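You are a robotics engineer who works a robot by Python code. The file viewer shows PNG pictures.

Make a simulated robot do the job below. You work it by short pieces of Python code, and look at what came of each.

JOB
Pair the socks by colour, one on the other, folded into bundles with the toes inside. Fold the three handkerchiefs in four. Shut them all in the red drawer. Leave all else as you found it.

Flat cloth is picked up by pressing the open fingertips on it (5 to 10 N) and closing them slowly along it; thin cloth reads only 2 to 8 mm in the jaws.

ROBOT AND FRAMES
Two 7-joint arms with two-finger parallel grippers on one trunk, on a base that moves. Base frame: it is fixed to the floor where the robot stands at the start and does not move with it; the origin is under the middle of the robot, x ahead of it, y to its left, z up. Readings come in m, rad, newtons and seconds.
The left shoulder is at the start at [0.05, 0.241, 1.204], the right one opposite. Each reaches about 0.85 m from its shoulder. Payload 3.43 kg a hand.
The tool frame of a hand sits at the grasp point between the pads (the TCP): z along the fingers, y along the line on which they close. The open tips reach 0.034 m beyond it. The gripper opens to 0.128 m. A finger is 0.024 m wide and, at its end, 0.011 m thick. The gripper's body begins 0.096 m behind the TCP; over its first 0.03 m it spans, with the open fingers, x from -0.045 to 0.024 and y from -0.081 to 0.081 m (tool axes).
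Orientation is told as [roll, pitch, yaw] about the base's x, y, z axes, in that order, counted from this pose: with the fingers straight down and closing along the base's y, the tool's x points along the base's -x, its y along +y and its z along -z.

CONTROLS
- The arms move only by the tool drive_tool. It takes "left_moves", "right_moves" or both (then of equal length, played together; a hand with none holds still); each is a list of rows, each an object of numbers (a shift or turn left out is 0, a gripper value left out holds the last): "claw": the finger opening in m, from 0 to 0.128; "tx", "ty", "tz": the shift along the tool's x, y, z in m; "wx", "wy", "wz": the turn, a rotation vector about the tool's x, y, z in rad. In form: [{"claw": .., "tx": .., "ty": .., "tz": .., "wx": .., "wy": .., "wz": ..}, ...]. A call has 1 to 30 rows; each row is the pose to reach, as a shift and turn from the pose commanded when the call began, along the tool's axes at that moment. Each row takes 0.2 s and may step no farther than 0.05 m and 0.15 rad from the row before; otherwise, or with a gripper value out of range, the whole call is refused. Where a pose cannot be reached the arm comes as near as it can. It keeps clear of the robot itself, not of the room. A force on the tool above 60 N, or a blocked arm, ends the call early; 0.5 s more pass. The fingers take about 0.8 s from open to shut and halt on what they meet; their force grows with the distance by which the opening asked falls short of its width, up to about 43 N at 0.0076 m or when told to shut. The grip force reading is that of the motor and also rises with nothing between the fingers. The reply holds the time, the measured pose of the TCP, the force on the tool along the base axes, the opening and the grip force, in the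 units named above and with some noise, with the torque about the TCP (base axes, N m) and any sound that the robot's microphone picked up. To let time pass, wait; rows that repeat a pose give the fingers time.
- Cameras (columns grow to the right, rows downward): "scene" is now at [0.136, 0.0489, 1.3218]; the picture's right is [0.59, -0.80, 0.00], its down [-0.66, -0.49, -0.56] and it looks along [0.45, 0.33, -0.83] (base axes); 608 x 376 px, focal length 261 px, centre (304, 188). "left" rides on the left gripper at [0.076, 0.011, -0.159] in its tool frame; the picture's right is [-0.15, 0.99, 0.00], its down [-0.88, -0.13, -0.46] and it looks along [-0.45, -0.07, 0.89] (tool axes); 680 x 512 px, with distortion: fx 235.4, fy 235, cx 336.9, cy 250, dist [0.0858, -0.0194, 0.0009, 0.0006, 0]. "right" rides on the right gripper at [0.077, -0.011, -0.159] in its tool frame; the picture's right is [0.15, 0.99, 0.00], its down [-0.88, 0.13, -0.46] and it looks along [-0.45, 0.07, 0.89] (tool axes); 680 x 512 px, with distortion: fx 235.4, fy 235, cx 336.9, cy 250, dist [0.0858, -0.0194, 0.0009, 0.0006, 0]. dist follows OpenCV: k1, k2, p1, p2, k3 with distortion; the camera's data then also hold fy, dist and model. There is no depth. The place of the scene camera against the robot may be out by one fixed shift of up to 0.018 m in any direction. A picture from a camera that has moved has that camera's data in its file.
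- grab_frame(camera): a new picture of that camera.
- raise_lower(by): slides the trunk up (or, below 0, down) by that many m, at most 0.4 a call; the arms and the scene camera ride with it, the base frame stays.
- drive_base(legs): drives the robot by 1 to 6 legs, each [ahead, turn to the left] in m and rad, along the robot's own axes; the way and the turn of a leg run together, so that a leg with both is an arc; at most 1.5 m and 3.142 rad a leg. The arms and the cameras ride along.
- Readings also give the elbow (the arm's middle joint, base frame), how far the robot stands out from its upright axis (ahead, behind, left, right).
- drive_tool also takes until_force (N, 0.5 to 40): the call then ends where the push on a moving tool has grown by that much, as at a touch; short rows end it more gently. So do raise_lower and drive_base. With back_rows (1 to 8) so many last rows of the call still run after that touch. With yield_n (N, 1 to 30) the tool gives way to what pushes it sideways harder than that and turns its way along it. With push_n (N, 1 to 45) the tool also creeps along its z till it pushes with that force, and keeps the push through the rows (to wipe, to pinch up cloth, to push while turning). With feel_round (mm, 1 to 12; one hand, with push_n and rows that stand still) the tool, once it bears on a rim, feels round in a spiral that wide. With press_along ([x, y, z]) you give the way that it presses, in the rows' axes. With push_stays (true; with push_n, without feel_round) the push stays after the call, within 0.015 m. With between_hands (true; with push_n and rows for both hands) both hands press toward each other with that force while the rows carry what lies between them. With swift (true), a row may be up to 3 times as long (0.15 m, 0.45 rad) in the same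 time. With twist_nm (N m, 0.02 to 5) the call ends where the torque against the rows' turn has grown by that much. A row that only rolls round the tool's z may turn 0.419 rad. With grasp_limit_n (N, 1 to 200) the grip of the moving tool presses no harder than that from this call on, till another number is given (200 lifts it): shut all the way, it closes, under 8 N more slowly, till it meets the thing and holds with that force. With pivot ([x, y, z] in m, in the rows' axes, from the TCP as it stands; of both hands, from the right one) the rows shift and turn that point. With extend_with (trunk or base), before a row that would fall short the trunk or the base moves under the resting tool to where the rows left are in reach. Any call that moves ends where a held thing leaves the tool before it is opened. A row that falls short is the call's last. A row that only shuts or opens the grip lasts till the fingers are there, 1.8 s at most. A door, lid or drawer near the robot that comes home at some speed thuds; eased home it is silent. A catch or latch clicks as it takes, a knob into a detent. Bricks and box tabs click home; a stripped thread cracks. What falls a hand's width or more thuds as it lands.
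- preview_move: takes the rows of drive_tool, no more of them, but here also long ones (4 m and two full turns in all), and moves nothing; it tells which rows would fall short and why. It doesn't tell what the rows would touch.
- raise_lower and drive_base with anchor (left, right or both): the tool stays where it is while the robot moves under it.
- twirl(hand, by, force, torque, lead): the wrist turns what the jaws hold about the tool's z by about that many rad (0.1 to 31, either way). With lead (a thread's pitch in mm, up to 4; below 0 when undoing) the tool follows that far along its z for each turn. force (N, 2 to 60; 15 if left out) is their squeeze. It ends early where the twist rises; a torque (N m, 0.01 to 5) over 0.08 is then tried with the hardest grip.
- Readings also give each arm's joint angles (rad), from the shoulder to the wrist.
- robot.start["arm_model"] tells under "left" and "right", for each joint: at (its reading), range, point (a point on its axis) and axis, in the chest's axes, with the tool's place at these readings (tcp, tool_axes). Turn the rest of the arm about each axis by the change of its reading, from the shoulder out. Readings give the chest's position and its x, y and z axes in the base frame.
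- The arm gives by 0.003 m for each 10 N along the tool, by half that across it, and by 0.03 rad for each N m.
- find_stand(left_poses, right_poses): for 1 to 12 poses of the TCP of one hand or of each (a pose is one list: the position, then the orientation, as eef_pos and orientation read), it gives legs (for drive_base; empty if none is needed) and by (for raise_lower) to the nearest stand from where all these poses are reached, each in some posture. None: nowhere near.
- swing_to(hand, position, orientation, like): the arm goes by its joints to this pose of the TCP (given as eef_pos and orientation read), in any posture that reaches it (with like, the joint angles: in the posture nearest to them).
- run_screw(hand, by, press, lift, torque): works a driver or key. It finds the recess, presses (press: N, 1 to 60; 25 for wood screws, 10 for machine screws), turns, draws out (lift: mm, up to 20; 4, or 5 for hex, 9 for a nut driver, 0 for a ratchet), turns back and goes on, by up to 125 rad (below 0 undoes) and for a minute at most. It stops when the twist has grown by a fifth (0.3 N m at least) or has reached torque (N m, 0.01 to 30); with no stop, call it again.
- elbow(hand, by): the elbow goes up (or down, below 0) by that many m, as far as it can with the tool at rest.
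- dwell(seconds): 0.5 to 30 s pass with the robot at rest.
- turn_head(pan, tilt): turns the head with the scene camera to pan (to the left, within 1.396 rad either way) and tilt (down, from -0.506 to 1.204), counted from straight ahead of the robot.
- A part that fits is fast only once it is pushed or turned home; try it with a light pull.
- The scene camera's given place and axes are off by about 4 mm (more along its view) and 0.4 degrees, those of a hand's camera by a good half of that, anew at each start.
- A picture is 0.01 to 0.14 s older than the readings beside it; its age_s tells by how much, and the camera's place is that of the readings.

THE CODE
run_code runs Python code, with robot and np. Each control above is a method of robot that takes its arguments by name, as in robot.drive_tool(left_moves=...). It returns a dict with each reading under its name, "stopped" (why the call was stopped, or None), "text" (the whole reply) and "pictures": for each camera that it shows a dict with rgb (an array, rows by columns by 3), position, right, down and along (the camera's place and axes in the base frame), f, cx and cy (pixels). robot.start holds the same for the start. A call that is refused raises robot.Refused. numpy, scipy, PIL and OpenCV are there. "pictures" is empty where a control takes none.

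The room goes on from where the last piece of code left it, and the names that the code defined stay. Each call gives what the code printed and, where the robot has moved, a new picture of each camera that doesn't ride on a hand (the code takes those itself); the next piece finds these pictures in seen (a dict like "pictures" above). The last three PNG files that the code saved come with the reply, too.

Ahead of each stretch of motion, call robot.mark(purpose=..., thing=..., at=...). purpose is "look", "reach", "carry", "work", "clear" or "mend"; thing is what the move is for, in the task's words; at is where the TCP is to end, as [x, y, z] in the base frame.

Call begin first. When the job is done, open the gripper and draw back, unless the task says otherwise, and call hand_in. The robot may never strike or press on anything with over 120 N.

Request:
begin()

```text
The code runs in /workdir/runs/start0.
clock: 0.0
left_eef_pos: [0.2888, 0.3923, 0.8181]
left_orientation: [-0.002, 0.002, 0.002]
left_force: [0.0, 0.0, 0.0]
left_ft_torque: [0.0, 0.0, 0.0]
left_opening: 0.1282
left_gripper_force: 0.0
left_joint angles: [-0.398, 1.189, 0.051, 2.169, 1.073, -1.48, 0.536]
left_elbow: [0.0241, 0.529, 1.091]
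right_eef_pos: [0.3037, 0.0232, 0.8679]
right_orientation: [0.0, 0.0, -0.005]
right_force: [0.0, 0.0, 0.0]
right_ft_torque: [0.0, 0.0, 0.0]
right_opening: 0.1282
right_gripper_force: 0.0
right_joint angles: [0.951, 0.148, -1.356, 1.932, -2.128, 1.862, -1.504]
right_elbow: [0.304, -0.268, 1.028]
trunk travel left (down, up): [-0.376, 0.026]
robot x, y, heading: [-0.0006, -0.0001, -0.001]
stands out: [0.37, 0.28, 0.6, 0.33]
chest position: [0.0001, -0.0, 1.2043]
chest axes: [[1.0, 0.0, 0.0], [0.0, 1.0, 0.0], [0.0, 0.0, 1.0]]
head pan, tilt: [0.637, 0.972]
at 0 s; pictures: scene
```

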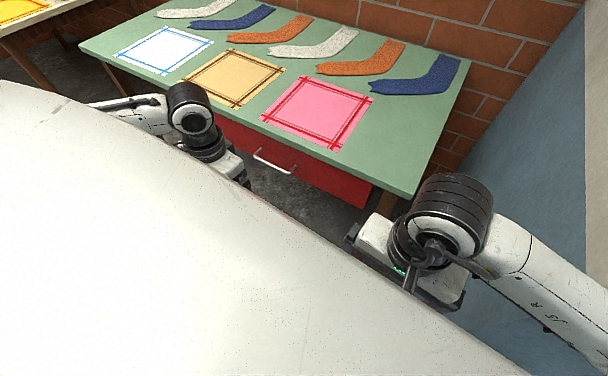

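```python
from PIL import Image
import json
s=robot.start
for k,v in s.items():
    if k not in('pictures','text'): print(k,v)
P={}
for c in ['scene','left','right']:
    r=robot.grab_frame(camera=c)
    p=r['pictures'][c]; P[c]=p
    print(c,{k:v for k,v in p.items() if k!='rgb'})
    im=Image.fromarray(p['rgb'])
    im.resize((im.width*2,im.height*2),Image.LANCZOS).save(c+'.png')
print(r.keys())
```

```text
stopped None
clock 0.0
left_eef_pos [0.2888, 0.3923, 0.8181]
left_orientation [-0.002, 0.002, 0.002]
left_force [0.0, 0.0, 0.0]
left_ft_torque [0.0, 0.0, 0.0]
left_opening 0.1282
left_gripper_force 0.0
left_joint angles [-0.398, 1.189, 0.051, 2.169, 1.073, -1.48, 0.536]
left_elbow [0.0241, 0.529, 1.091]
right_eef_pos [0.3037, 0.0232, 0.8679]
right_orientation [0.0, 0.0, -0.005]
right_force [0.0, 0.0, 0.0]
right_ft_torque [0.0, 0.0, 0.0]
right_opening 0.1282
right_gripper_force 0.0
right_joint angles [0.951, 0.148, -1.356, 1.932, -2.128, 1.862, -1.504]
right_elbow [0.304, -0.268, 1.028]
trunk travel left (down, up) [-0.376, 0.026]
robot x, y, heading [-0.0006, -0.0001, -0.001]
stands out [0.37, 0.28, 0.6, 0.33]
chest position [0.0001, -0.0, 1.2043]
chest axes [[1.0, 0.0, 0.0], [0.0, 1.0, 0.0], [0.0, 0.0, 1.0]]
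head pan, tilt [0.637, 0.972]
arm_model {'left': {'at': [-0.39776, 1.18927, 0.04992, 2.16892, 1.07303, -1.48074, 0.53547], 'range': [[-1.15192, 2.96706], [-0.40143, 2.56563], [-2.56563, 2.56563], [0.03491, 2.51327], [-2.86234, 2.86234], [-2.00713, 2.00713], [-3.00197, 3.00197]], 'point': [[0.05, 0.1768, 0.0], [0.05, 0.2412, 0.0], [0.0366, 0.3275, -0.0319], [0.0241, 0.5292, -0.1133], [0.1145, 0.4961, -0.1316], [0.2893, 0.3926, -0.1502], [0.2892, 0.3925, -0.2052]], 'axis': [[0.0, -1.0, 0.0], [0.9219, 0.0, -0.3874], [0.1442, -0.9281, 0.3432], [-0.313, -0.3718, -0.8739], [-0.857, 0.5072, 0.0911], [-0.5092, -0.8607, 0.0023], [0.0022, 0.0013, 1.0]], 'slides': [False, False, False, False, False, False, False], 'tcp': [0.2888, 0.3923, -0.3862], 'tool_axes': [[-1.0, -0.0013, 0.0022], [-0.0013, 1.0, -0.0013], [-0.0022, -0.0013, -1.0]]}, 'right': {'at': [0.95068, 0.14818, -1.3556, 1.93173, -2.12756, 1.86244, -1.50517], 'range': [[-1.15192, 2.96706], [-0.40143, 2.56563], [-2.56563, 2.56563], [0.03491, 2.51327], [-2.86234, 2.86234], [-2.00713, 2.00713], [-3.00197, 3.00197]], 'point': [[0.05, -0.1767, 0.0], [0.05, -0.2411, 0.0], [0.1249, -0.2549, -0.0534], [0.3044, -0.2676, -0.1764], [0.3155, -0.1717, -0.1589], [0.3036, 0.0233, -0.1004], [0.3036, 0.0233, -0.1554]], 'axis': [[0.0, -1.0, 0.0], [-0.5811, 0.0, -0.8138], [0.8049, -0.1476, -0.5747], [0.5421, -0.2111, 0.8134], [-0.0584, 0.9561, 0.2871], [-0.9981, -0.0609, -0.0003], [0.0003, -0.0004, -1.0]], 'slides': [False, False, False, False, False, False, False], 'tcp': [0.3037, 0.0232, -0.3364], 'tool_axes': [[-1.0, 0.0047, -0.0003], [0.0047, 1.0, -0.0004], [0.0003, -0.0004, -1.0]]}}
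scene {'position': array([0.136 , 0.0489, 1.3218]), 'right': array([ 0.5948, -0.8039,  0.    ]), 'down': array([-0.6644, -0.4916, -0.563 ]), 'along': array([ 0.4526,  0.3349, -0.8265]), 'f': 261.4, 'cx': 304.0, 'cy': 188.0, 'age_s': 0.122}
left {'position': array([0.2131, 0.4041, 0.9781]), 'right': array([ 0.1446,  0.9895, -0.0023]), 'down': array([ 0.8822, -0.1279,  0.4533]), 'along': array([ 0.4481, -0.0676, -0.8914]), 'f': 235.4, 'cx': 336.9, 'cy': 250.0, 'fy': 235.0, 'dist': array([ 0.0858, -0.0194,  0.0009,  0.0006,  0.    ]), 'model': 'radial', 'age_s': 0.111}
right {'position': array([0.2274, 0.0119, 1.0262]), 'right': array([-0.1422,  0.9898, -0.001 ]), 'down': array([0.8813, 0.127 , 0.4552]), 'along': array([ 0.4507,  0.0639, -0.8904]), 'f': 235.4, 'cx': 336.9, 'cy': 250.0, 'fy': 235.0, 'dist': array([ 0.0858, -0.0194,  0.0009,  0.0006,  0.    ]), 'model': 'radial', 'age_s': 0.102}
dict_keys(['stopped', 'text', 'taken', 'pictures'])
at 0 s; pictures: scene.png, left.png, right.png
```

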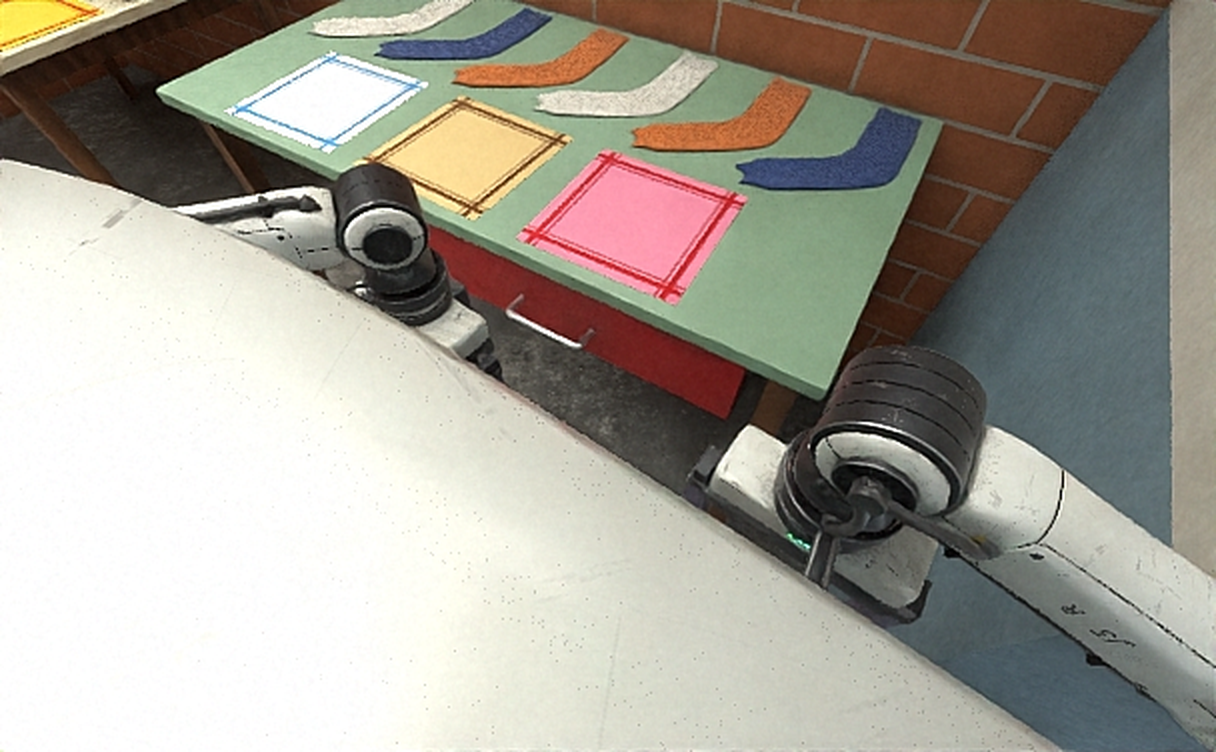

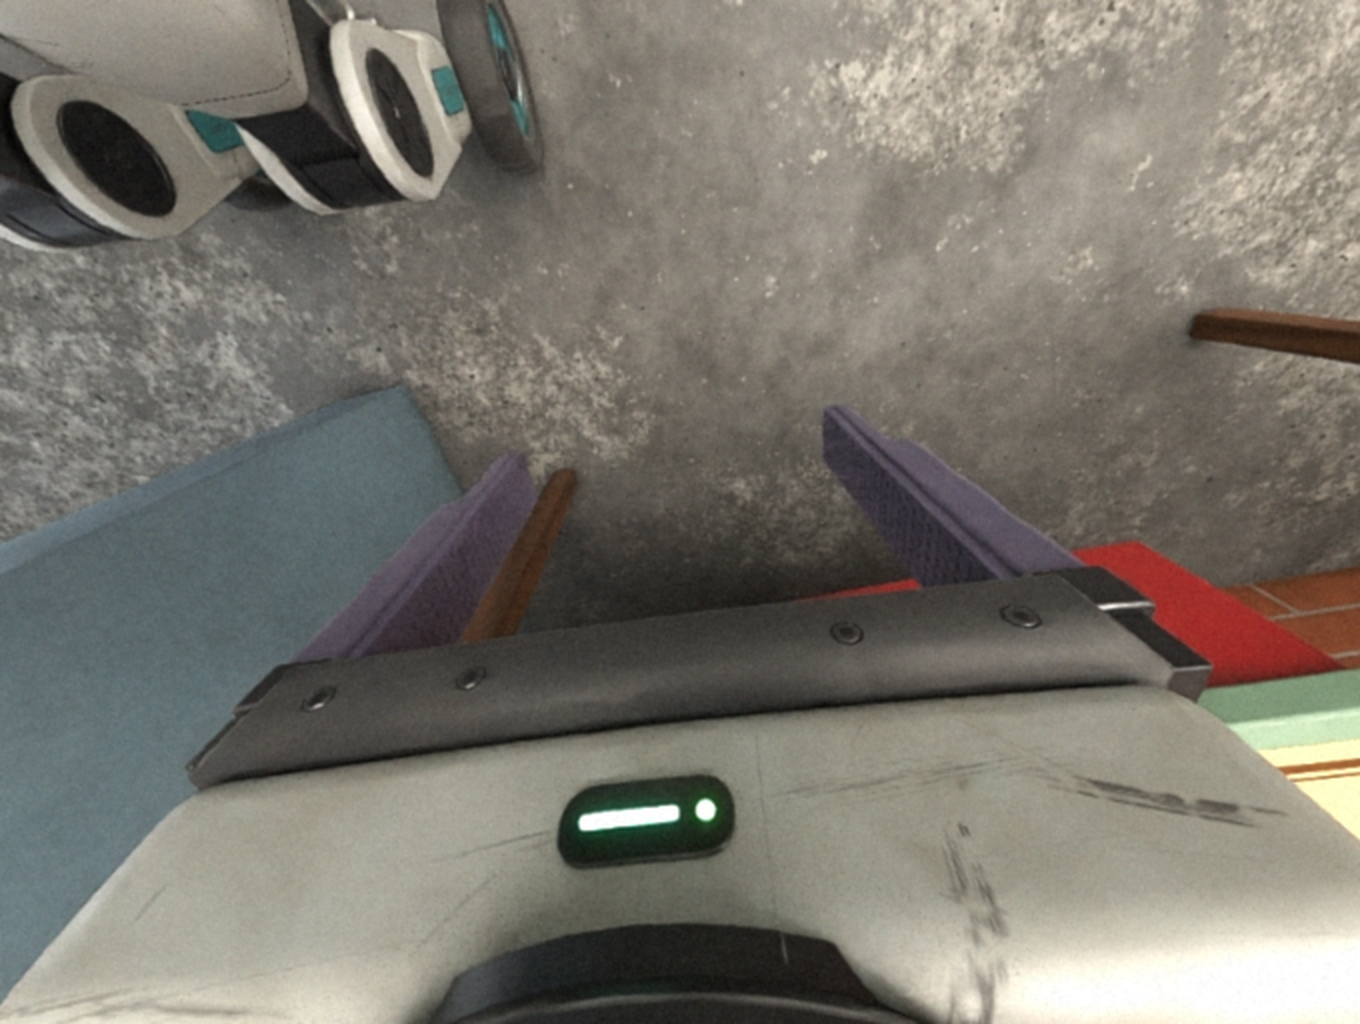

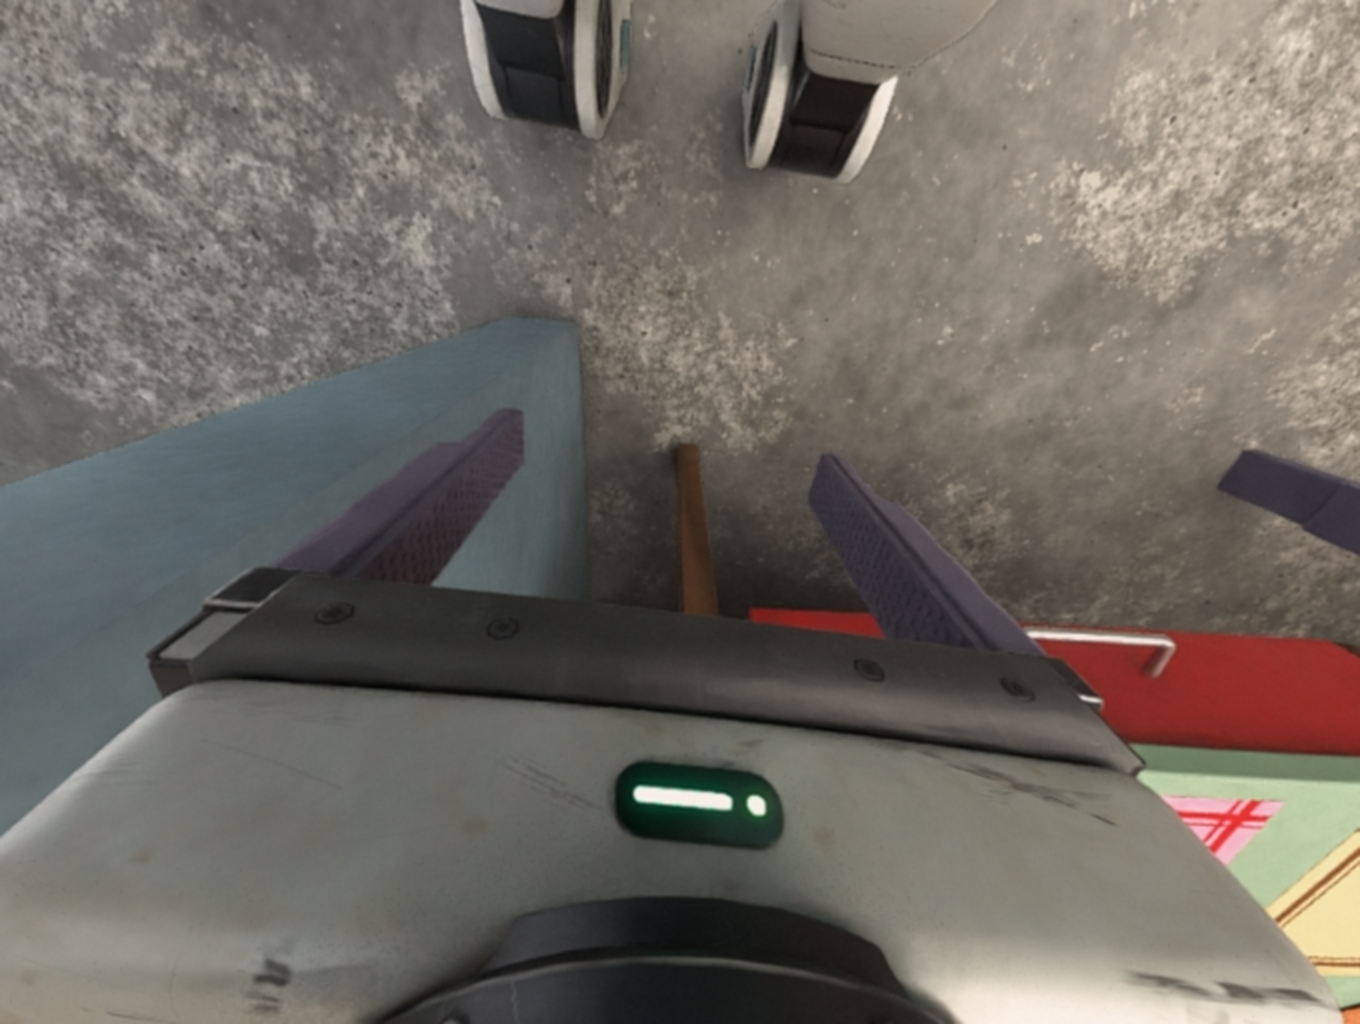

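```python
import cv2
from scipy.spatial.transform import Rotation as Rot
def Kd(p):
    K=np.array([[p['f'],0,p['cx']],[0,p.get('fy',p['f']),p['cy']],[0,0,1.]])
    d=np.array(p['dist']) if 'dist' in p else np.zeros(5)
    return K,d
def ray(p,u,v):
    K,d=Kd(p)
    x,y=cv2.undistortPointsIter(np.array([[[u,v]]],float),K,d,None,None,(3,50,1e-9))[0,0]
    r=p['right']*x+p['down']*y+p['along']
    return np.array(p['position']),r/np.linalg.norm(r)
def onz(p,u,v,z):
    o,r=ray(p,u,v); return o+r*(z-o[2])/r[2]
def proj(p,X):
    X=np.atleast_2d(X)-p['position']
    c=np.stack([X@p['right'],X@p['down'],X@p['along']],1)
    K,d=Kd(p)
    x=c[:,0]/c[:,2];y=c[:,1]/c[:,2];r2=x*x+y*y
    k=1+d[0]*r2+d[1]*r2*r2+d[4]*r2**3
    xd=x*k+2*d[2]*x*y+d[3]*(r2+2*x*x); yd=y*k+d[2]*(r2+2*y*y)+2*d[3]*x*y
    uv=np.stack([K[0,0]*xd+K[0,2],K[1,1]*yd+K[1,2]],1)
    uv[(c[:,2]<=0.01)|(r2>3.6)]=-1e4
    return uv
def tri(*obs):
    A=np.zeros((3,3));b=np.zeros(3);R=[]
    for p,u,v in obs:
        o,r=ray(p,u,v);M=np.eye(3)-np.outer(r,r);A+=M;b+=M@o;R.append((o,M))
    X=np.linalg.solve(A,b)
    return X.round(4),[round(float(np.linalg.norm(M@(X-o))),4) for o,M in R]
def crop(p,u0,v0,u1,v1,sc,name):
    im=Image.fromarray(p['rgb']).crop((u0,v0,u1,v1))
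    im.resize((im.width*sc,im.height*sc),Image.BICUBIC).save(name)
S,L,R_=P['scene'],P['left'],P['right']
print('pink corner',tri((S,517/2,237/2),(R_,1283/2,800/2)))
print('handle L',tri((S,509/2,313/2),(R_,1172/2,641/2)))
print('drawer corner',tri((S,729/2,419/2),(R_,750/2,609/2)))
print('leg feet',onz(R_,688/2,447/2,0),onz(L,565/2,470/2,0),onz(L,1195/2,325/2,0))
print('blue',onz(R_,578/2,322/2,0),onz(R_,505/2,318/2,0),onz(R_,590/2,590/2,0),onz(L,403/2,386/2,0))
crop(S,60,0,490,220,3,'a.png'); crop(R_,500,280,680,512,5,'b.png')
```

```text
pink corner (array([0.5537, 0.5379, 0.7755]), [0.0059, 0.0059])
handle L (array([0.495 , 0.5217, 0.6652]), [0.0041, 0.0041])
drawer corner (array([0.5651, 0.1409, 0.6131]), [0.0065, 0.0065])
leg feet [0.60566564 0.09843131 0.        ] [0.59459747 0.09870689 0.        ] [0.48335064 1.33017445 0.        ]
blue [ 0.37249761 -0.16454726  0.        ] [ 0.38772175 -0.30887085  0.        ] [ 1.04928489 -0.09936208  0.        ] [ 0.36876286 -0.17584013  0.        ]
at 0 s; pictures: a.png, b.png
```

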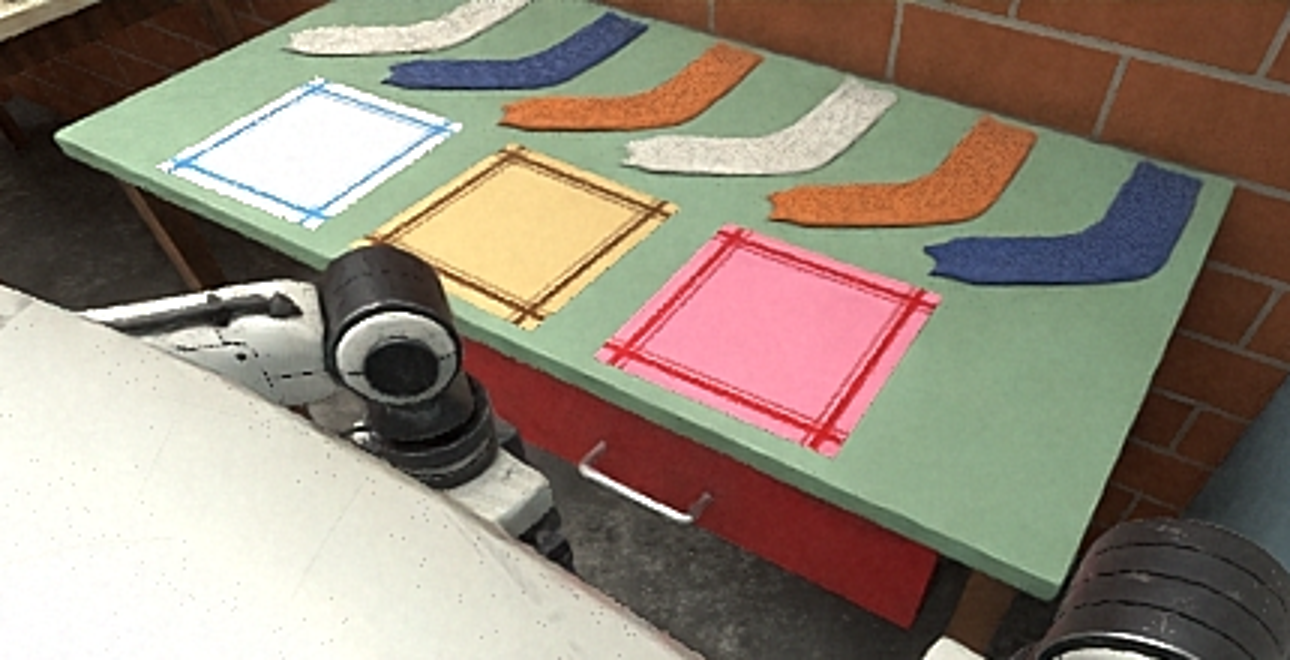

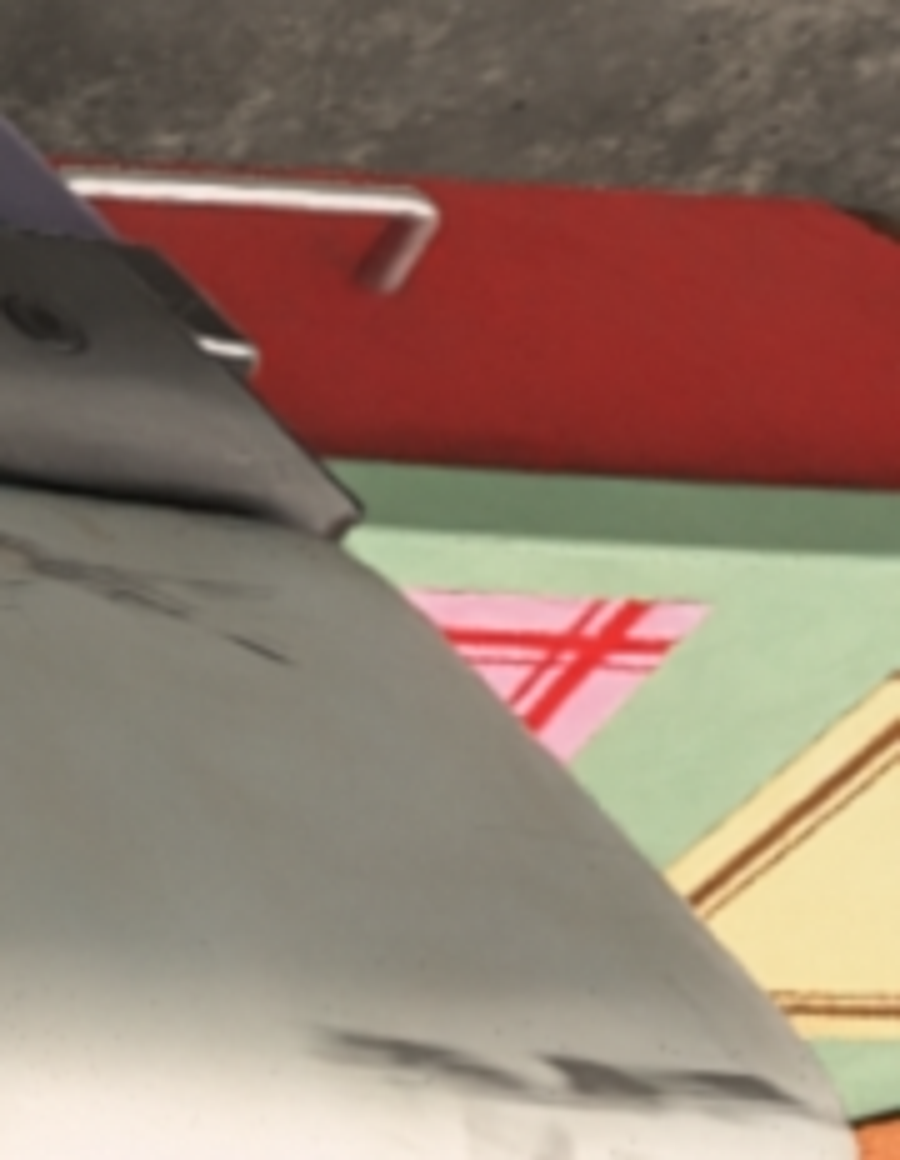

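```python
from PIL import ImageDraw
def topview(p,z,x0,x1,y0,y1,ppm=900,name='top.png',grid=0.1,marks=()):
    W=int((y1-y0)*ppm);H=int((x1-x0)*ppm)
    yy=y1-(np.arange(W)+.5)/ppm; xx=x1-(np.arange(H)+.5)/ppm
    X,Y=np.meshgrid(xx,yy,indexing='ij')
    uv=proj(p,np.stack([X.ravel(),Y.ravel(),np.full(X.size,z)],1)).astype(np.float32)
    img=cv2.remap(p['rgb'],uv[:,0].reshape(H,W),uv[:,1].reshape(H,W),cv2.INTER_CUBIC)
    if name:
        im=Image.fromarray(img);d=ImageDraw.Draw(im,'RGBA')
        if grid:
            for x in np.arange(np.ceil(x0/grid)*grid,x1,grid):
                v=(x1-x)*ppm;d.line([0,v,W,v],fill=(0,0,0,60));d.text((2,v),'%.2f'%x,fill=(255,255,0))
            for y in np.arange(np.ceil(y0/grid)*grid,y1,grid):
                u=(y1-y)*ppm;d.line([u,0,u,H],fill=(0,0,0,60));d.text((u+2,2),'%.2f'%y,fill=(255,255,0))
        for m in marks:
            u=(y1-m[1])*ppm;v=(x1-m[0])*ppm;d.ellipse([u-3,v-3,u+3,v+3],fill=(255,0,255))
        im.save(name)
    return img
topview(S,0.77,0.35,1.3,-0.2,1.6,800);
```

```text
at 0 s; pictures: top.png
```

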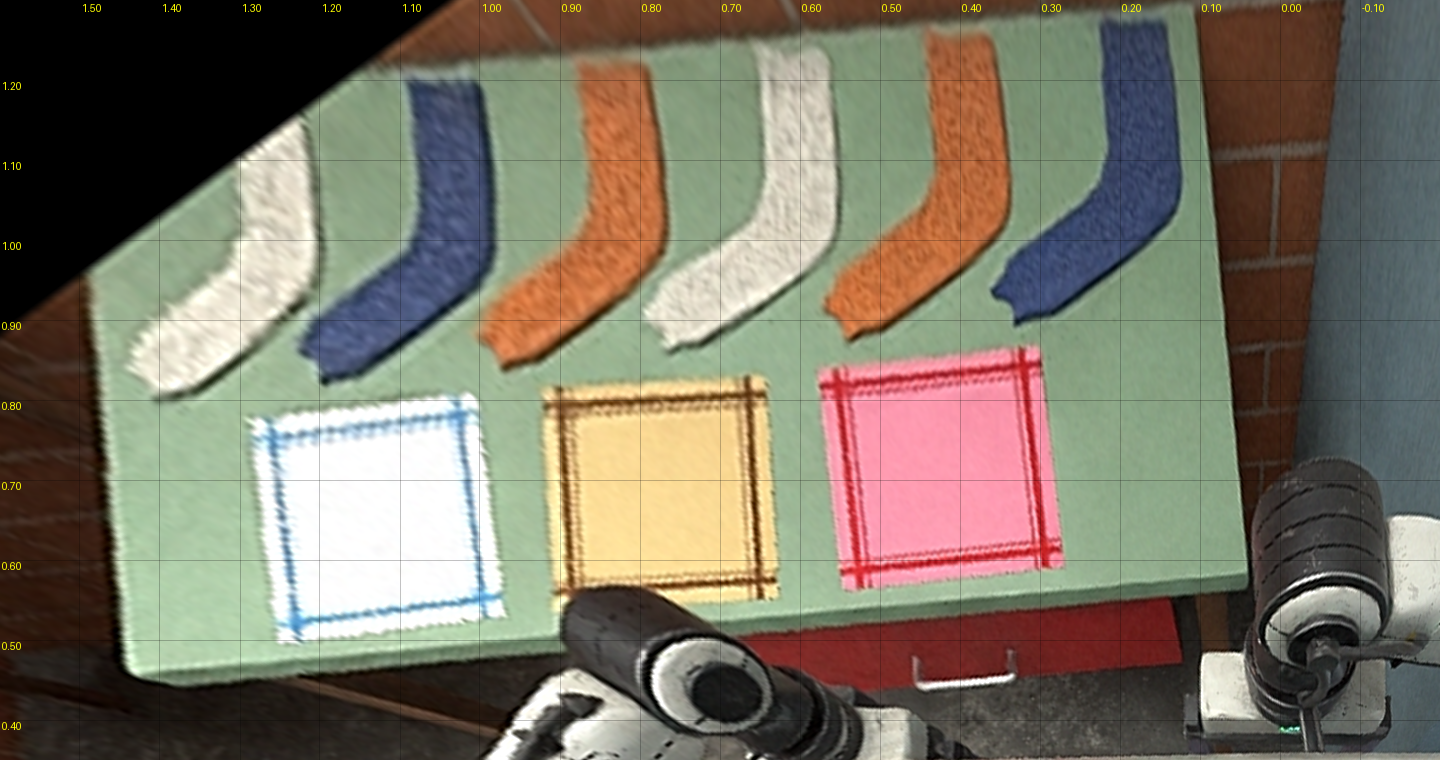

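```python
import time
print('knee R',tri((R_,590/2,135/2),(L,150/2,238/2)))
print('knee L outer',tri((R_,845/2,180/2),(L,425/2,197/2)))
print('knee L inner',tri((R_,757/2,166/2),(L,325/2,212/2)))
print('body corner',tri((R_,895/2,78/2),(L,305/2,105/2)))
print('wheel',onz(L,525/2,170/2,0.08),onz(L,525/2,170/2,0.05),onz(L,490/2,60/2,0.1))
th=0.085
for pos in ([1.0,0.6,0.805],[1.2,0.6,0.805],[0.9,0.7,0.805]):
    for h in ('left_poses','right_poses'):
        try:
            r=robot.find_stand(**{h:[pos+[0,0,th]]}); print(pos,h,r if r is None else r.get('text'))
        except Exception as e: print(e)
r=robot.find_stand(left_poses=[[1.0,0.95,0.805,0,0,th]],right_poses=[[1.05,0.45,0.805,0,0,th]]);print(r)
print([m for m in dir(robot) if not m.startswith('_')])
```

```text
knee R (array([ 0.1393, -0.0832,  0.4427]), [0.0017, 0.0017])
knee L outer (array([0.1365, 0.1754, 0.4309]), [0.0028, 0.0028])
knee L inner (array([0.1381, 0.0828, 0.4392]), [0.0025, 0.0025])
body corner (array([0.0906, 0.1617, 0.5412]), [0.0005, 0.0005])
wheel [0.06898067 0.19231558 0.08      ] [0.06416653 0.18524116 0.05      ] [-0.04860645  0.18686667  0.1       ]
[1.0, 0.6, 0.805] left_poses legs: [[0.0, 1.107], [0.6708, 0.0], [0.0, -2.154]]
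by: -0.2
[1.0, 0.6, 0.805] right_poses legs: [[0.0, 1.107], [0.6708, 0.0], [0.0, -0.059]]
by: -0.2
[1.2, 0.6, 0.805] left_poses legs: None
by: None
[1.2, 0.6, 0.805] right_poses legs: None
by: None
[0.9, 0.7, 0.805] left_poses legs: [[0.0, 0.785], [0.4243, 0.0], [0.0, -1.309]]
by: -0.1
[0.9, 0.7, 0.805] right_poses legs: [[0.0, 1.152], [0.7387, 0.0], [0.0, -0.628]]
by: -0.2
{'stopped': None, 'text': 'legs: None\nby: None', 'legs': None, 'by': None, 'pictures': {}}
['Refused', 'start']
at 0 s; pictures: scene
```

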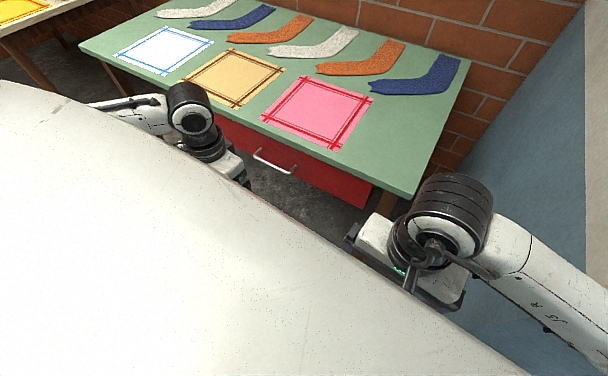

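```python
from scipy.optimize import least_squares
from scipy.interpolate import PchipInterpolator
from scipy.spatial.transform import Slerp
AM=robot.start['arm_model']
R0=np.diag([-1.,1,-1])
def rpy2R(o): return Rot.from_euler('xyz',o).as_matrix()@R0
def R2rpy(R): return Rot.from_matrix(R@R0).as_euler('xyz')
def fk(h,q):
    m=AM[h];R=np.eye(3);t=np.zeros(3);pts=[]
    for i in range(7):
        p=np.array(m['point'][i]);a=np.array(m['axis'][i]);a=a/np.linalg.norm(a)
        pts.append(R@p+t)
        Ri=Rot.from_rotvec(a*(q[i]-m['at'][i])).as_matrix()
        t=t+R@(p-Ri@p);R=R@Ri
    return R@np.array(m['tcp'])+t,R@np.array(m['tool_axes']).T,np.array(pts)
for h in AM:
    p,R,pts=fk(h,np.zeros(7));print(h,p.round(3),R.round(2).tolist(),pts.round(3).tolist())
ST={k:v for k,v in robot.start.items()}
LOG=[]
def upd(r,quiet=False):
    for k,v in r.items():
        if k not in('pictures',): ST[k]=v
    LOG.append(r.get('text'))
    if not quiet: brief(r)
    return r
def pose(h): return np.array(ST[h+'_eef_pos']),rpy2R(ST[h+'_orientation'])
def brief(r):
    print('t=%.1f stopped=%s'%(ST['clock'],r.get('stopped')))
    for h in('left','right'):
        print(' ',h,ST[h+'_eef_pos'],ST[h+'_orientation'],'F',ST[h+'_force'],'open',ST[h+'_opening'],'gf',ST[h+'_gripper_force'],'q',ST[h+'_joint angles'],'elb',ST[h+'_elbow'])
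    known=('clock','left_','right_','trunk travel','robot x','stands out','chest','head pan')
    for l in (r.get('text') or '').split('\n'):
        if not l.startswith(known): print('  >',l)
def row(p0,Rs,p,R,claw=None):
    t=Rs.T@(np.array(p)-p0);w=Rot.from_matrix(Rs.T@R).as_rotvec()
    d=dict(tx=t[0],ty=t[1],tz=t[2],wx=w[0],wy=w[1],wz=w[2])
    d={k:round(float(v),5) for k,v in d.items()}
    if claw is not None: d['claw']=round(float(np.clip(claw,0,0.128)),4)
    return d
pl,Rl=pose('left');pr,Rr=pose('right')
r=robot.preview_move(left_moves=[row(pl,Rl,[0.30,0.33,0.93],rpy2R([0,-0.3,0]))],right_moves=[row(pr,Rr,[0.25,-0.2,1.1],rpy2R([0,-0.3,0]))]);print(r)
print('partition top',[onz(S,585,v,1.0).round(3) for v in (10,100,200)], 'other table',onz(S,40,17,0.75),onz(S,60,92,0))
```

```text
left [ 0.05   0.241 -0.846] [[-1.0, -0.0, -0.0], [-0.0, 1.0, 0.0], [0.0, 0.0, -1.0]] [[0.05, 0.177, 0.0], [0.05, 0.241, 0.0], [0.05, 0.241, -0.093], [0.07, 0.241, -0.31], [0.05, 0.241, -0.406], [0.05, 0.241, -0.61], [0.05, 0.241, -0.665]]
right [ 0.05  -0.241 -0.846] [[-1.0, -0.0, 0.0], [-0.0, 1.0, -0.0], [-0.0, -0.0, -1.0]] [[0.05, -0.177, 0.0], [0.05, -0.241, 0.0], [0.05, -0.241, -0.093], [0.07, -0.241, -0.31], [0.05, -0.241, -0.406], [0.05, -0.241, -0.61], [0.05, -0.241, -0.665]]
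{'stopped': None, 'text': "left hand would fall short: row 1 (row 1: joint 4 at its end (1 is at the shoulder); short by 0.025 m and 0.052 rad; the last pose is in reach with the trunk moved by -0.2 m; with extend_with the robot looks for a place from which the rows are in reach)\nright hand would fall short: row 1 (row 1: the arm would meet the robot's body; short by 0.153 m and 0.14 rad; the last pose is in reach with the trunk moved by -0.1 m; with extend_with the robot looks for a place from which the rows are in reach)", 'left hand would fall short': 'row 1 (row 1: joint 4 at its end (1 is at the shoulder); short by 0.025 m and 0.052 rad; the last pose is in reach with the trunk moved by -0.2 m; with extend_with the robot looks for a place from which the rows are in reach)', 'right hand would fall short': "row 1 (row 1: the arm would meet the robot's body; short by 0.153 m and 0.14 rad; the last pose is in reach with the trunk moved by -0.1 m; with extend_with the robot looks for a place from which the rows are in reach)", 'pictures': {}}
partition top [array([ 1.258, -0.092,  1.   ]), array([ 0.801, -0.135,  1.   ]), array([ 0.537, -0.159,  1.   ])] other table [0.49354699 1.88132837 0.75      ] [0.43757475 2.74871647 0.        ]
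at 0 s; pictures: scene
```

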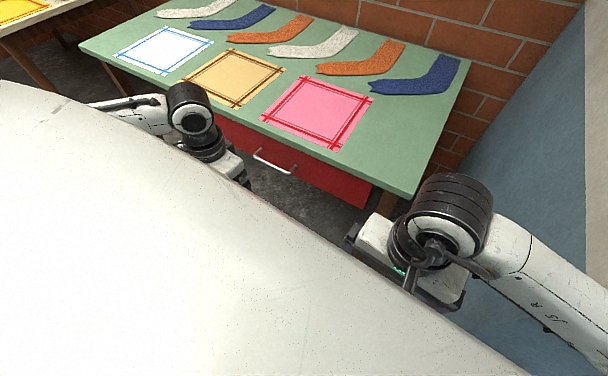

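```python
TH=0.083; C0=np.array([0.585,0.04]); ZT=0.77
eu=np.array([np.cos(TH),np.sin(TH),0]);ev=np.array([-np.sin(TH),np.cos(TH),0])
def T(u,v,z=0): return np.array([C0[0],C0[1],ZT])+u*eu+v*ev+np.array([0,0,z])
def UV(p):
    d=np.array(p,float)[:2]-C0; return np.array([d@eu[:2],d@ev[:2]])
def sim_legs(legs,x=0,y=0,h=0):
    for a,t in legs:
        if abs(t)<1e-6: x+=a*np.cos(h);y+=a*np.sin(h)
        else:
            Rr=a/t;x+=Rr*(np.sin(h+t)-np.sin(h));y-=Rr*(np.cos(h+t)-np.cos(h));h+=t
    return x,y,h
for u in (0.25,0.3,0.35,0.38,0.41,0.44,0.47):
    r=robot.find_stand(left_poses=[list(T(u,1.04,0.034))+[0,0,TH]],right_poses=[list(T(u,0.56,0.034))+[0,0,TH]])
    if r['legs'] is None: print(u,None);continue
    x,y,h=sim_legs(r['legs']);print(u,UV([x,y]).round(3),round(h-TH,3),r['by'])
```

```text
0.25 [-0.231  0.656] -0.083 -0.1
0.3 [-0.219  0.806] -0.083 -0.1
0.35 [-0.219  0.806] -0.083 -0.2
0.38 [-0.219  0.806] -0.083 -0.2
0.41 None
0.44 None
0.47 None
at 0 s; pictures: scene
```

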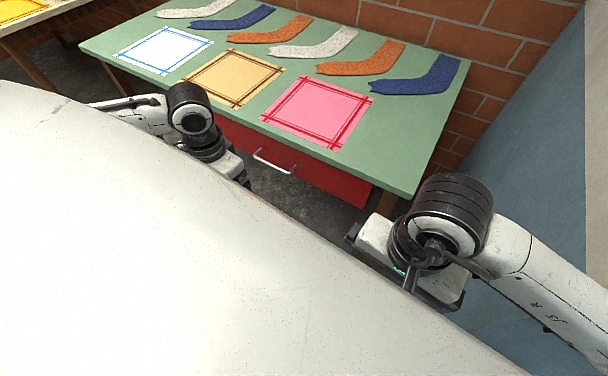

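```python
def chest():
    return np.array(ST['chest position']),np.array(ST['chest axes']).T
def ik(h,p,R,q0,ch=None,w=0.02):
    c,A=ch or chest()
    pc=A.T@(np.array(p)-c);Rc=A.T@R
    lo,hi=np.array(AM[h]['range']).T
    q0=np.clip(q0,lo+1e-3,hi-1e-3)
    def f(q):
        a,B,_=fk(h,q);return np.r_[(a-pc)*10,Rot.from_matrix(Rc.T@B).as_rotvec()*2,w*(q-q0)]
    s=least_squares(f,q0,bounds=(lo,hi))
    a,B,pts=fk(h,s.x)
    return s.x,np.linalg.norm(a-pc),np.linalg.norm(Rot.from_matrix(Rc.T@B).as_rotvec()),A@pts[3]+c
for h in AM:
    m=AM[h]
    # axes at zero pose
    ax=[]
    for i in range(7):
        q=np.zeros(7);q[i]=0.1;_,R,_=fk(h,q);_,Rz,_=fk(h,np.zeros(7));ax.append((Rot.from_matrix(R@Rz.T).as_rotvec()*10).round(1).tolist())
    print(h,ax)
q=np.array(ST['right_joint angles'])
for p in ([0.3037,0.0232,0.8679],[0.33,-0.03,0.92],[0.35,-0.12,0.92],[0.38,-0.25,0.9],[0.45,-0.4,0.85],[0.45,-0.55,0.82]):
    q,e1,e2,el=ik('right',p,rpy2R([0,0,0]),q);print(p,q.round(2),round(e1,4),round(e2,3),el.round(3))
```

```text
left [[0.0, -1.0, -0.0], [1.0, 0.0, -0.0], [0.0, -0.0, 1.0], [0.0, -1.0, -0.0], [0.0, -0.0, 1.0], [0.0, -1.0, -0.0], [0.0, -0.0, 1.0]]
right [[0.0, -1.0, 0.0], [-1.0, -0.0, -0.0], [0.0, 0.0, -1.0], [0.0, -1.0, -0.0], [0.0, 0.0, -1.0], [0.0, -1.0, -0.0], [0.0, -0.0, -1.0]]
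[0.3037, 0.0232, 0.8679] [ 0.95  0.15 -1.36  1.93 -2.13  1.86 -1.51] 0.0 0.0 [ 0.305 -0.268  1.028]
[0.33, -0.03, 0.92] [ 1.03  0.29 -1.22  2.04 -1.98  1.94 -1.57] 0.0 0.0 [ 0.313 -0.312  1.054]
[0.35, -0.12, 0.92] [ 1.    0.59 -1.13  2.14 -1.93  1.9  -1.75] 0.0 0.0 [ 0.28  -0.398  1.066]
[0.38, -0.25, 0.9] [ 0.92  0.99 -1.04  2.11 -1.88  1.71 -2.14] 0.0 0.0 [ 0.203 -0.491  1.1  ]
[0.45, -0.4, 0.85] [ 0.87  1.12 -1.02  1.64 -1.86  1.49 -2.69] 0.0 0.0 [ 0.173 -0.512  1.115]
[0.45, -0.55, 0.82] [ 1.39  1.23 -1.83  1.31 -1.58  1.13 -3.  ] 0.0072 0.078 [ 0.168 -0.527  1.178]
at 0 s; pictures: none, as the robot has not moved
```

```python
robot.mark(purpose='look',thing='the way to the middle of the table',at=ST['left_eef_pos'])
r=upd(robot.turn_head(pan=1.39,tilt=0.45))
def shot(c='scene',name=None,sc=2):
    p=robot.grab_frame(camera=c)['pictures'][c]
    if name:
        im=Image.fromarray(p['rgb']);im.resize((int(im.width*sc),int(im.height*sc)),Image.LANCZOS).save(name)
    return p
S1=shot('scene','a.png');print({k:v for k,v in S1.items() if k!='rgb'})
```

```text
t=1.5 stopped=None
  left [0.2888, 0.3923, 0.8181] [-0.002, 0.002, 0.002] F [0.0, 0.0, -0.1] open 0.1282 gf 0.1 q [-0.398, 1.189, 0.051, 2.169, 1.073, -1.48, 0.536] elb [0.0241, 0.529, 1.091]
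  right [0.3037, 0.0232, 0.8679] [0.0, 0.0, -0.005] F [0.0, 0.0, 0.0] open 0.1282 gf 0.1 q [0.951, 0.148, -1.356, 1.932, -2.128, 1.862, -1.504] elb [0.304, -0.268, 1.028]
{'position': array([0.0897, 0.1074, 1.3728]), 'right': array([ 0.9835, -0.181 ,  0.    ]), 'down': array([-0.079 , -0.4292, -0.8998]), 'along': array([ 0.1629,  0.8849, -0.4364]), 'f': 261.4, 'cx': 304.0, 'cy': 188.0, 'age_s': 0.126}
at 2 s; pictures: scene, a.png
```

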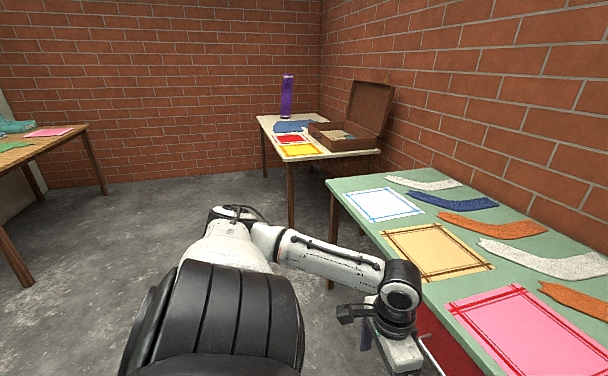

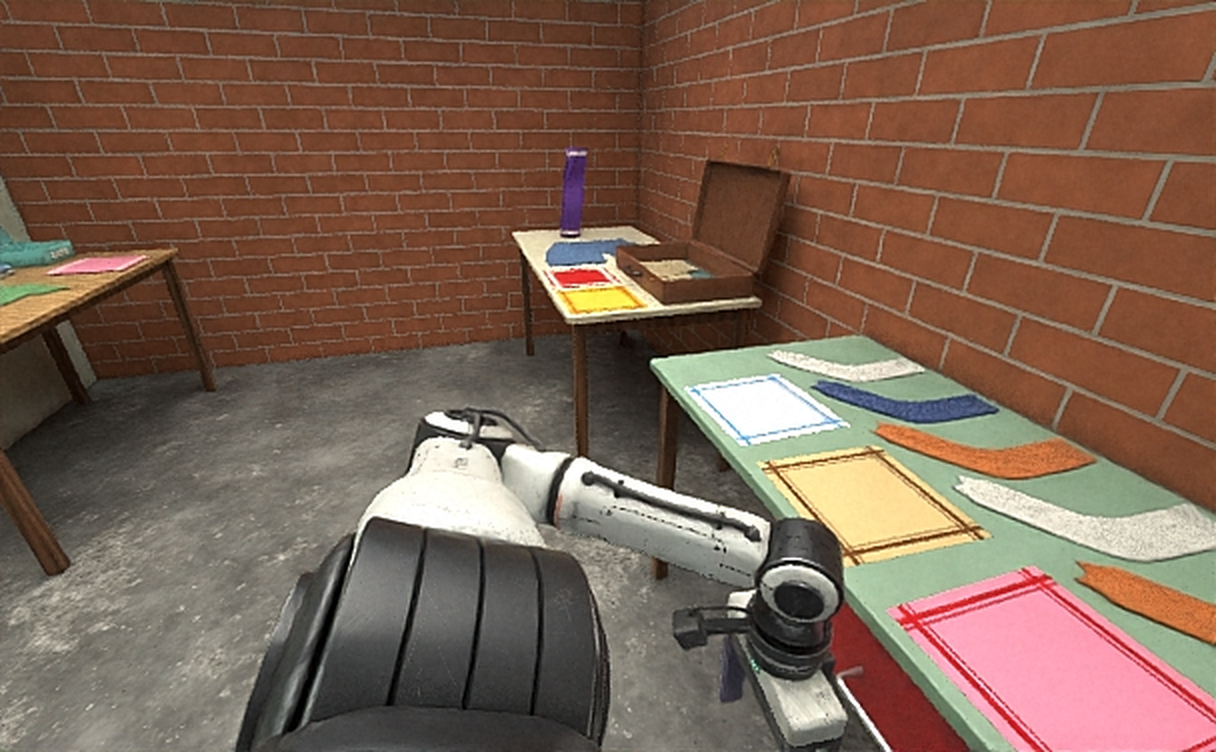

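```python
def path(h,wps,n=None,v=0.22,w=0.55,ease=True,start=None,claw0=None):
    """wps: list of (pos,R,claw or None); returns dense list of (p,R,claw) per row"""
    p0,Rs=start or pose(h)
    c0=ST[h+'_opening'] if claw0 is None else claw0
    Ps=[p0]+[np.array(x[0],float) for x in wps];Rsx=[Rs]+[x[1] for x in wps]
    anyc=any(len(x)>2 and x[2] is not None for x in wps)
    cs=[c0]
    for x in wps: cs.append(x[2] if len(x)>2 and x[2] is not None else cs[-1])
    dt=[max(np.linalg.norm(Ps[i+1]-Ps[i])/v,np.linalg.norm(Rot.from_matrix(Rsx[i].T@Rsx[i+1]).as_rotvec())/w,1e-3) for i in range(len(wps))]
    t=np.r_[0,np.cumsum(dt)]
    if n is None: n=int(np.ceil(t[-1]/0.2))+(2 if ease else 0)
    s=np.arange(1,n+1)/n
    if ease:
        a=min(0.5,2.0/n); f=lambda x: np.where(x<a,x*x/(2*a),np.where(x>1-a,(1-a)-(1-x)**2/(2*a),x-a/2))/(1-a)
        s=f(s)
    s=np.clip(s*t[-1],0,t[-1])
    pp=PchipInterpolator(t,np.array(Ps))(s);rr=Slerp(t,Rot.from_matrix(np.array(Rsx)))(s).as_matrix();cc=np.interp(s,t,cs)
    return [(pp[i],rr[i],cc[i] if anyc else None) for i in range(n)]
def rows_of(h,pts,start=None):
    p0,Rs=start or pose(h); return [row(p0,Rs,*x) for x in pts]
def both(wl,wr,n=None,**k):
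    if n is None: n=max(len(path(h,w,**k)) for h,w in(('left',wl),('right',wr)) if w)
    return (path('left',wl,n=n,**k) if wl else None),(path('right',wr,n=n,**k) if wr else None)
def args(pl=None,pr=None):
    a={}
    if pl: a['left_moves']=rows_of('left',pl)
    if pr: a['right_moves']=rows_of('right',pr)
    return a
def pv(pl=None,pr=None):
    t=robot.preview_move(**args(pl,pr))['text'];print('preview(%d rows):'%len(pl or pr),t);return t
def run(pl=None,pr=None,quiet=False,**k):
    return upd(robot.drive_tool(**args(pl,pr),**k),quiet)
a,b=both([([0.33,0.33,0.90],rpy2R([0,0,0]))],[([0.33,0.02,0.93],rpy2R([0,0,0]))])
t=pv(a,b)
if 'short' not in t:
    robot.mark(purpose='reach',thing='socks and handkerchiefs on the table',at=[0.33,0.33,0.90])
    run(a,b);print(ST['stands out'])
```

```text
preview(5 rows): every row is in reach
t=2.6 stopped=stopped in row 4 (right hand): the arm was blocked (forearm on something outside); the commanded pose is now the measured one
  left [0.3026, 0.3719, 0.8464] [-0.004, 0.002, 0.002] F [1.9, -2.0, 0.2] open 0.1282 gf 0.0 q [-0.197, 1.185, -0.056, 2.208, 1.115, -1.593, 0.606] elb [0.047, 0.528, 1.085]
  right [0.3107, 0.0225, 0.8876] [0.0, -0.002, -0.005] F [2.5, 0.5, 1.8] open 0.1282 gf 0.0 q [1.061, 0.159, -1.384, 1.934, -2.021, 1.826, -1.468] elb [0.322, -0.271, 1.056]
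  > left joints allow a turn about the tool's z of: [3.665, -2.618]
  > right joints allow a turn about the tool's z of: [4.538, -1.571]
  > the right forearm leant on something, up to 21 N
  > stops so far: 1
  > stopped in row 4 (right hand): the arm was blocked (forearm on something outside); the commanded pose is now the measured one
[0.38, 0.28, 0.6, 0.33]
at 3 s; pictures: scene
```

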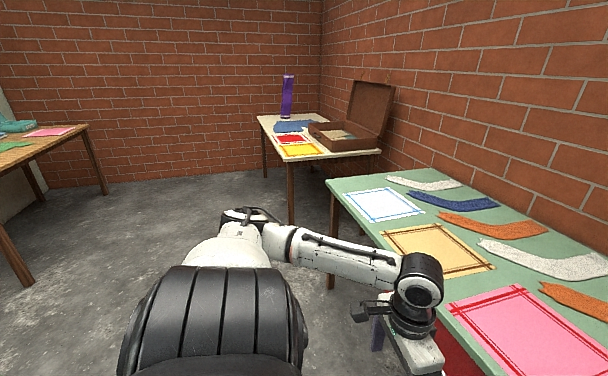

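```python
robot.mark(purpose='mend',thing='right elbow near the partition',at=ST['right_eef_pos'])
r=upd(robot.turn_head(pan=-1.25,tilt=0.6))
S2=shot('scene','a.png');print({k:v for k,v in S2.items() if k!='rgb'})
```

```text
t=5.4 stopped=None
  left [0.3027, 0.3719, 0.8467] [-0.002, 0.002, 0.002] F [1.8, -1.9, -0.1] open 0.1282 gf 0.0 q [-0.197, 1.185, -0.056, 2.208, 1.115, -1.595, 0.606] elb [0.047, 0.528, 1.085]
  right [0.3109, 0.022, 0.8874] [0.0, -0.002, -0.005] F [2.6, 0.7, 1.8] open 0.1282 gf 0.0 q [1.061, 0.159, -1.384, 1.934, -2.021, 1.826, -1.47] elb [0.322, -0.271, 1.056]
  > the right forearm leant on something, up to 4 N
  > stops so far: 1
{'position': array([ 0.1023, -0.0989,  1.3568]), 'right': array([-9.487e-01, -3.161e-01, -5.000e-04]), 'down': array([-0.1778,  0.5351, -0.8259]), 'along': array([ 0.2614, -0.7834, -0.5639]), 'f': 261.4, 'cx': 304.0, 'cy': 188.0, 'age_s': 0.125}
at 5 s; pictures: scene, a.png
```

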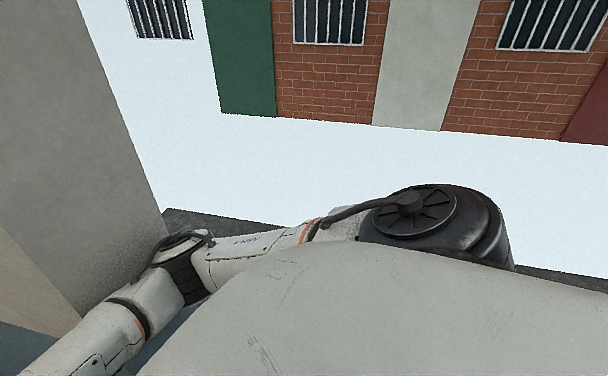

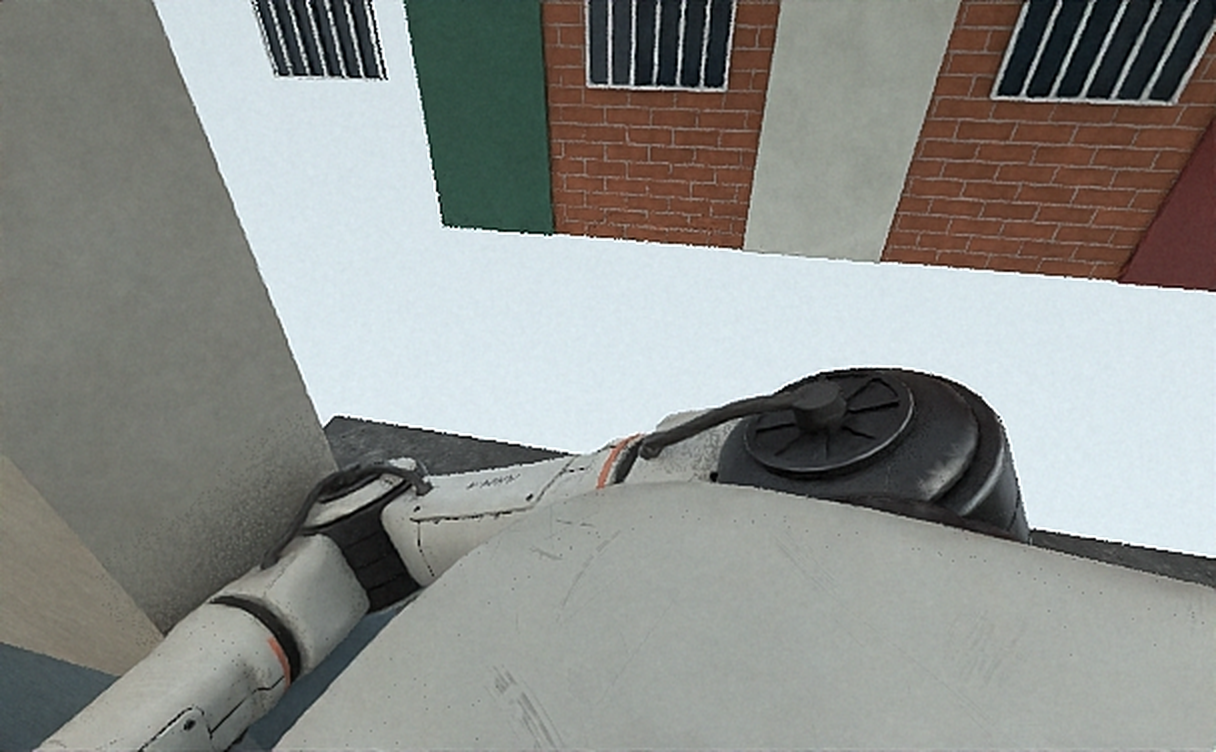

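```python
print('left table leg',onz(S1,25,285,0),onz(S1,104,194,0))
robot.mark(purpose='mend',thing='right forearm off the wall',at=[0.131,0.022,0.887])
r=upd(robot.drive_base(legs=[[-0.18,0]]));print(ST['robot x, y, heading'])
r=upd(robot.turn_head(pan=0.0,tilt=0.85),True)
```

```text
left table leg [-1.54300699  1.74489321  0.        ] [-1.68662156  3.15163682  0.        ]
t=7.2 stopped=None
  left [0.1236, 0.3715, 0.8465] [-0.002, 0.002, 0.002] F [0.1, 0.2, 0.3] open 0.1282 gf 0.1 q [-0.194, 1.183, -0.059, 2.208, 1.114, -1.595, 0.606] elb [-0.133, 0.528, 1.084]
  right [0.1312, 0.0223, 0.8871] [0.0, 0.0, -0.005] F [2.5, 0.8, 1.9] open 0.1282 gf 0.0 q [1.059, 0.159, -1.386, 1.934, -2.021, 1.826, -1.468] elb [0.142, -0.27, 1.056]
  > stops so far: 1
[-0.1808, -0.0023, 0.002]
at 9 s; pictures: scene
```

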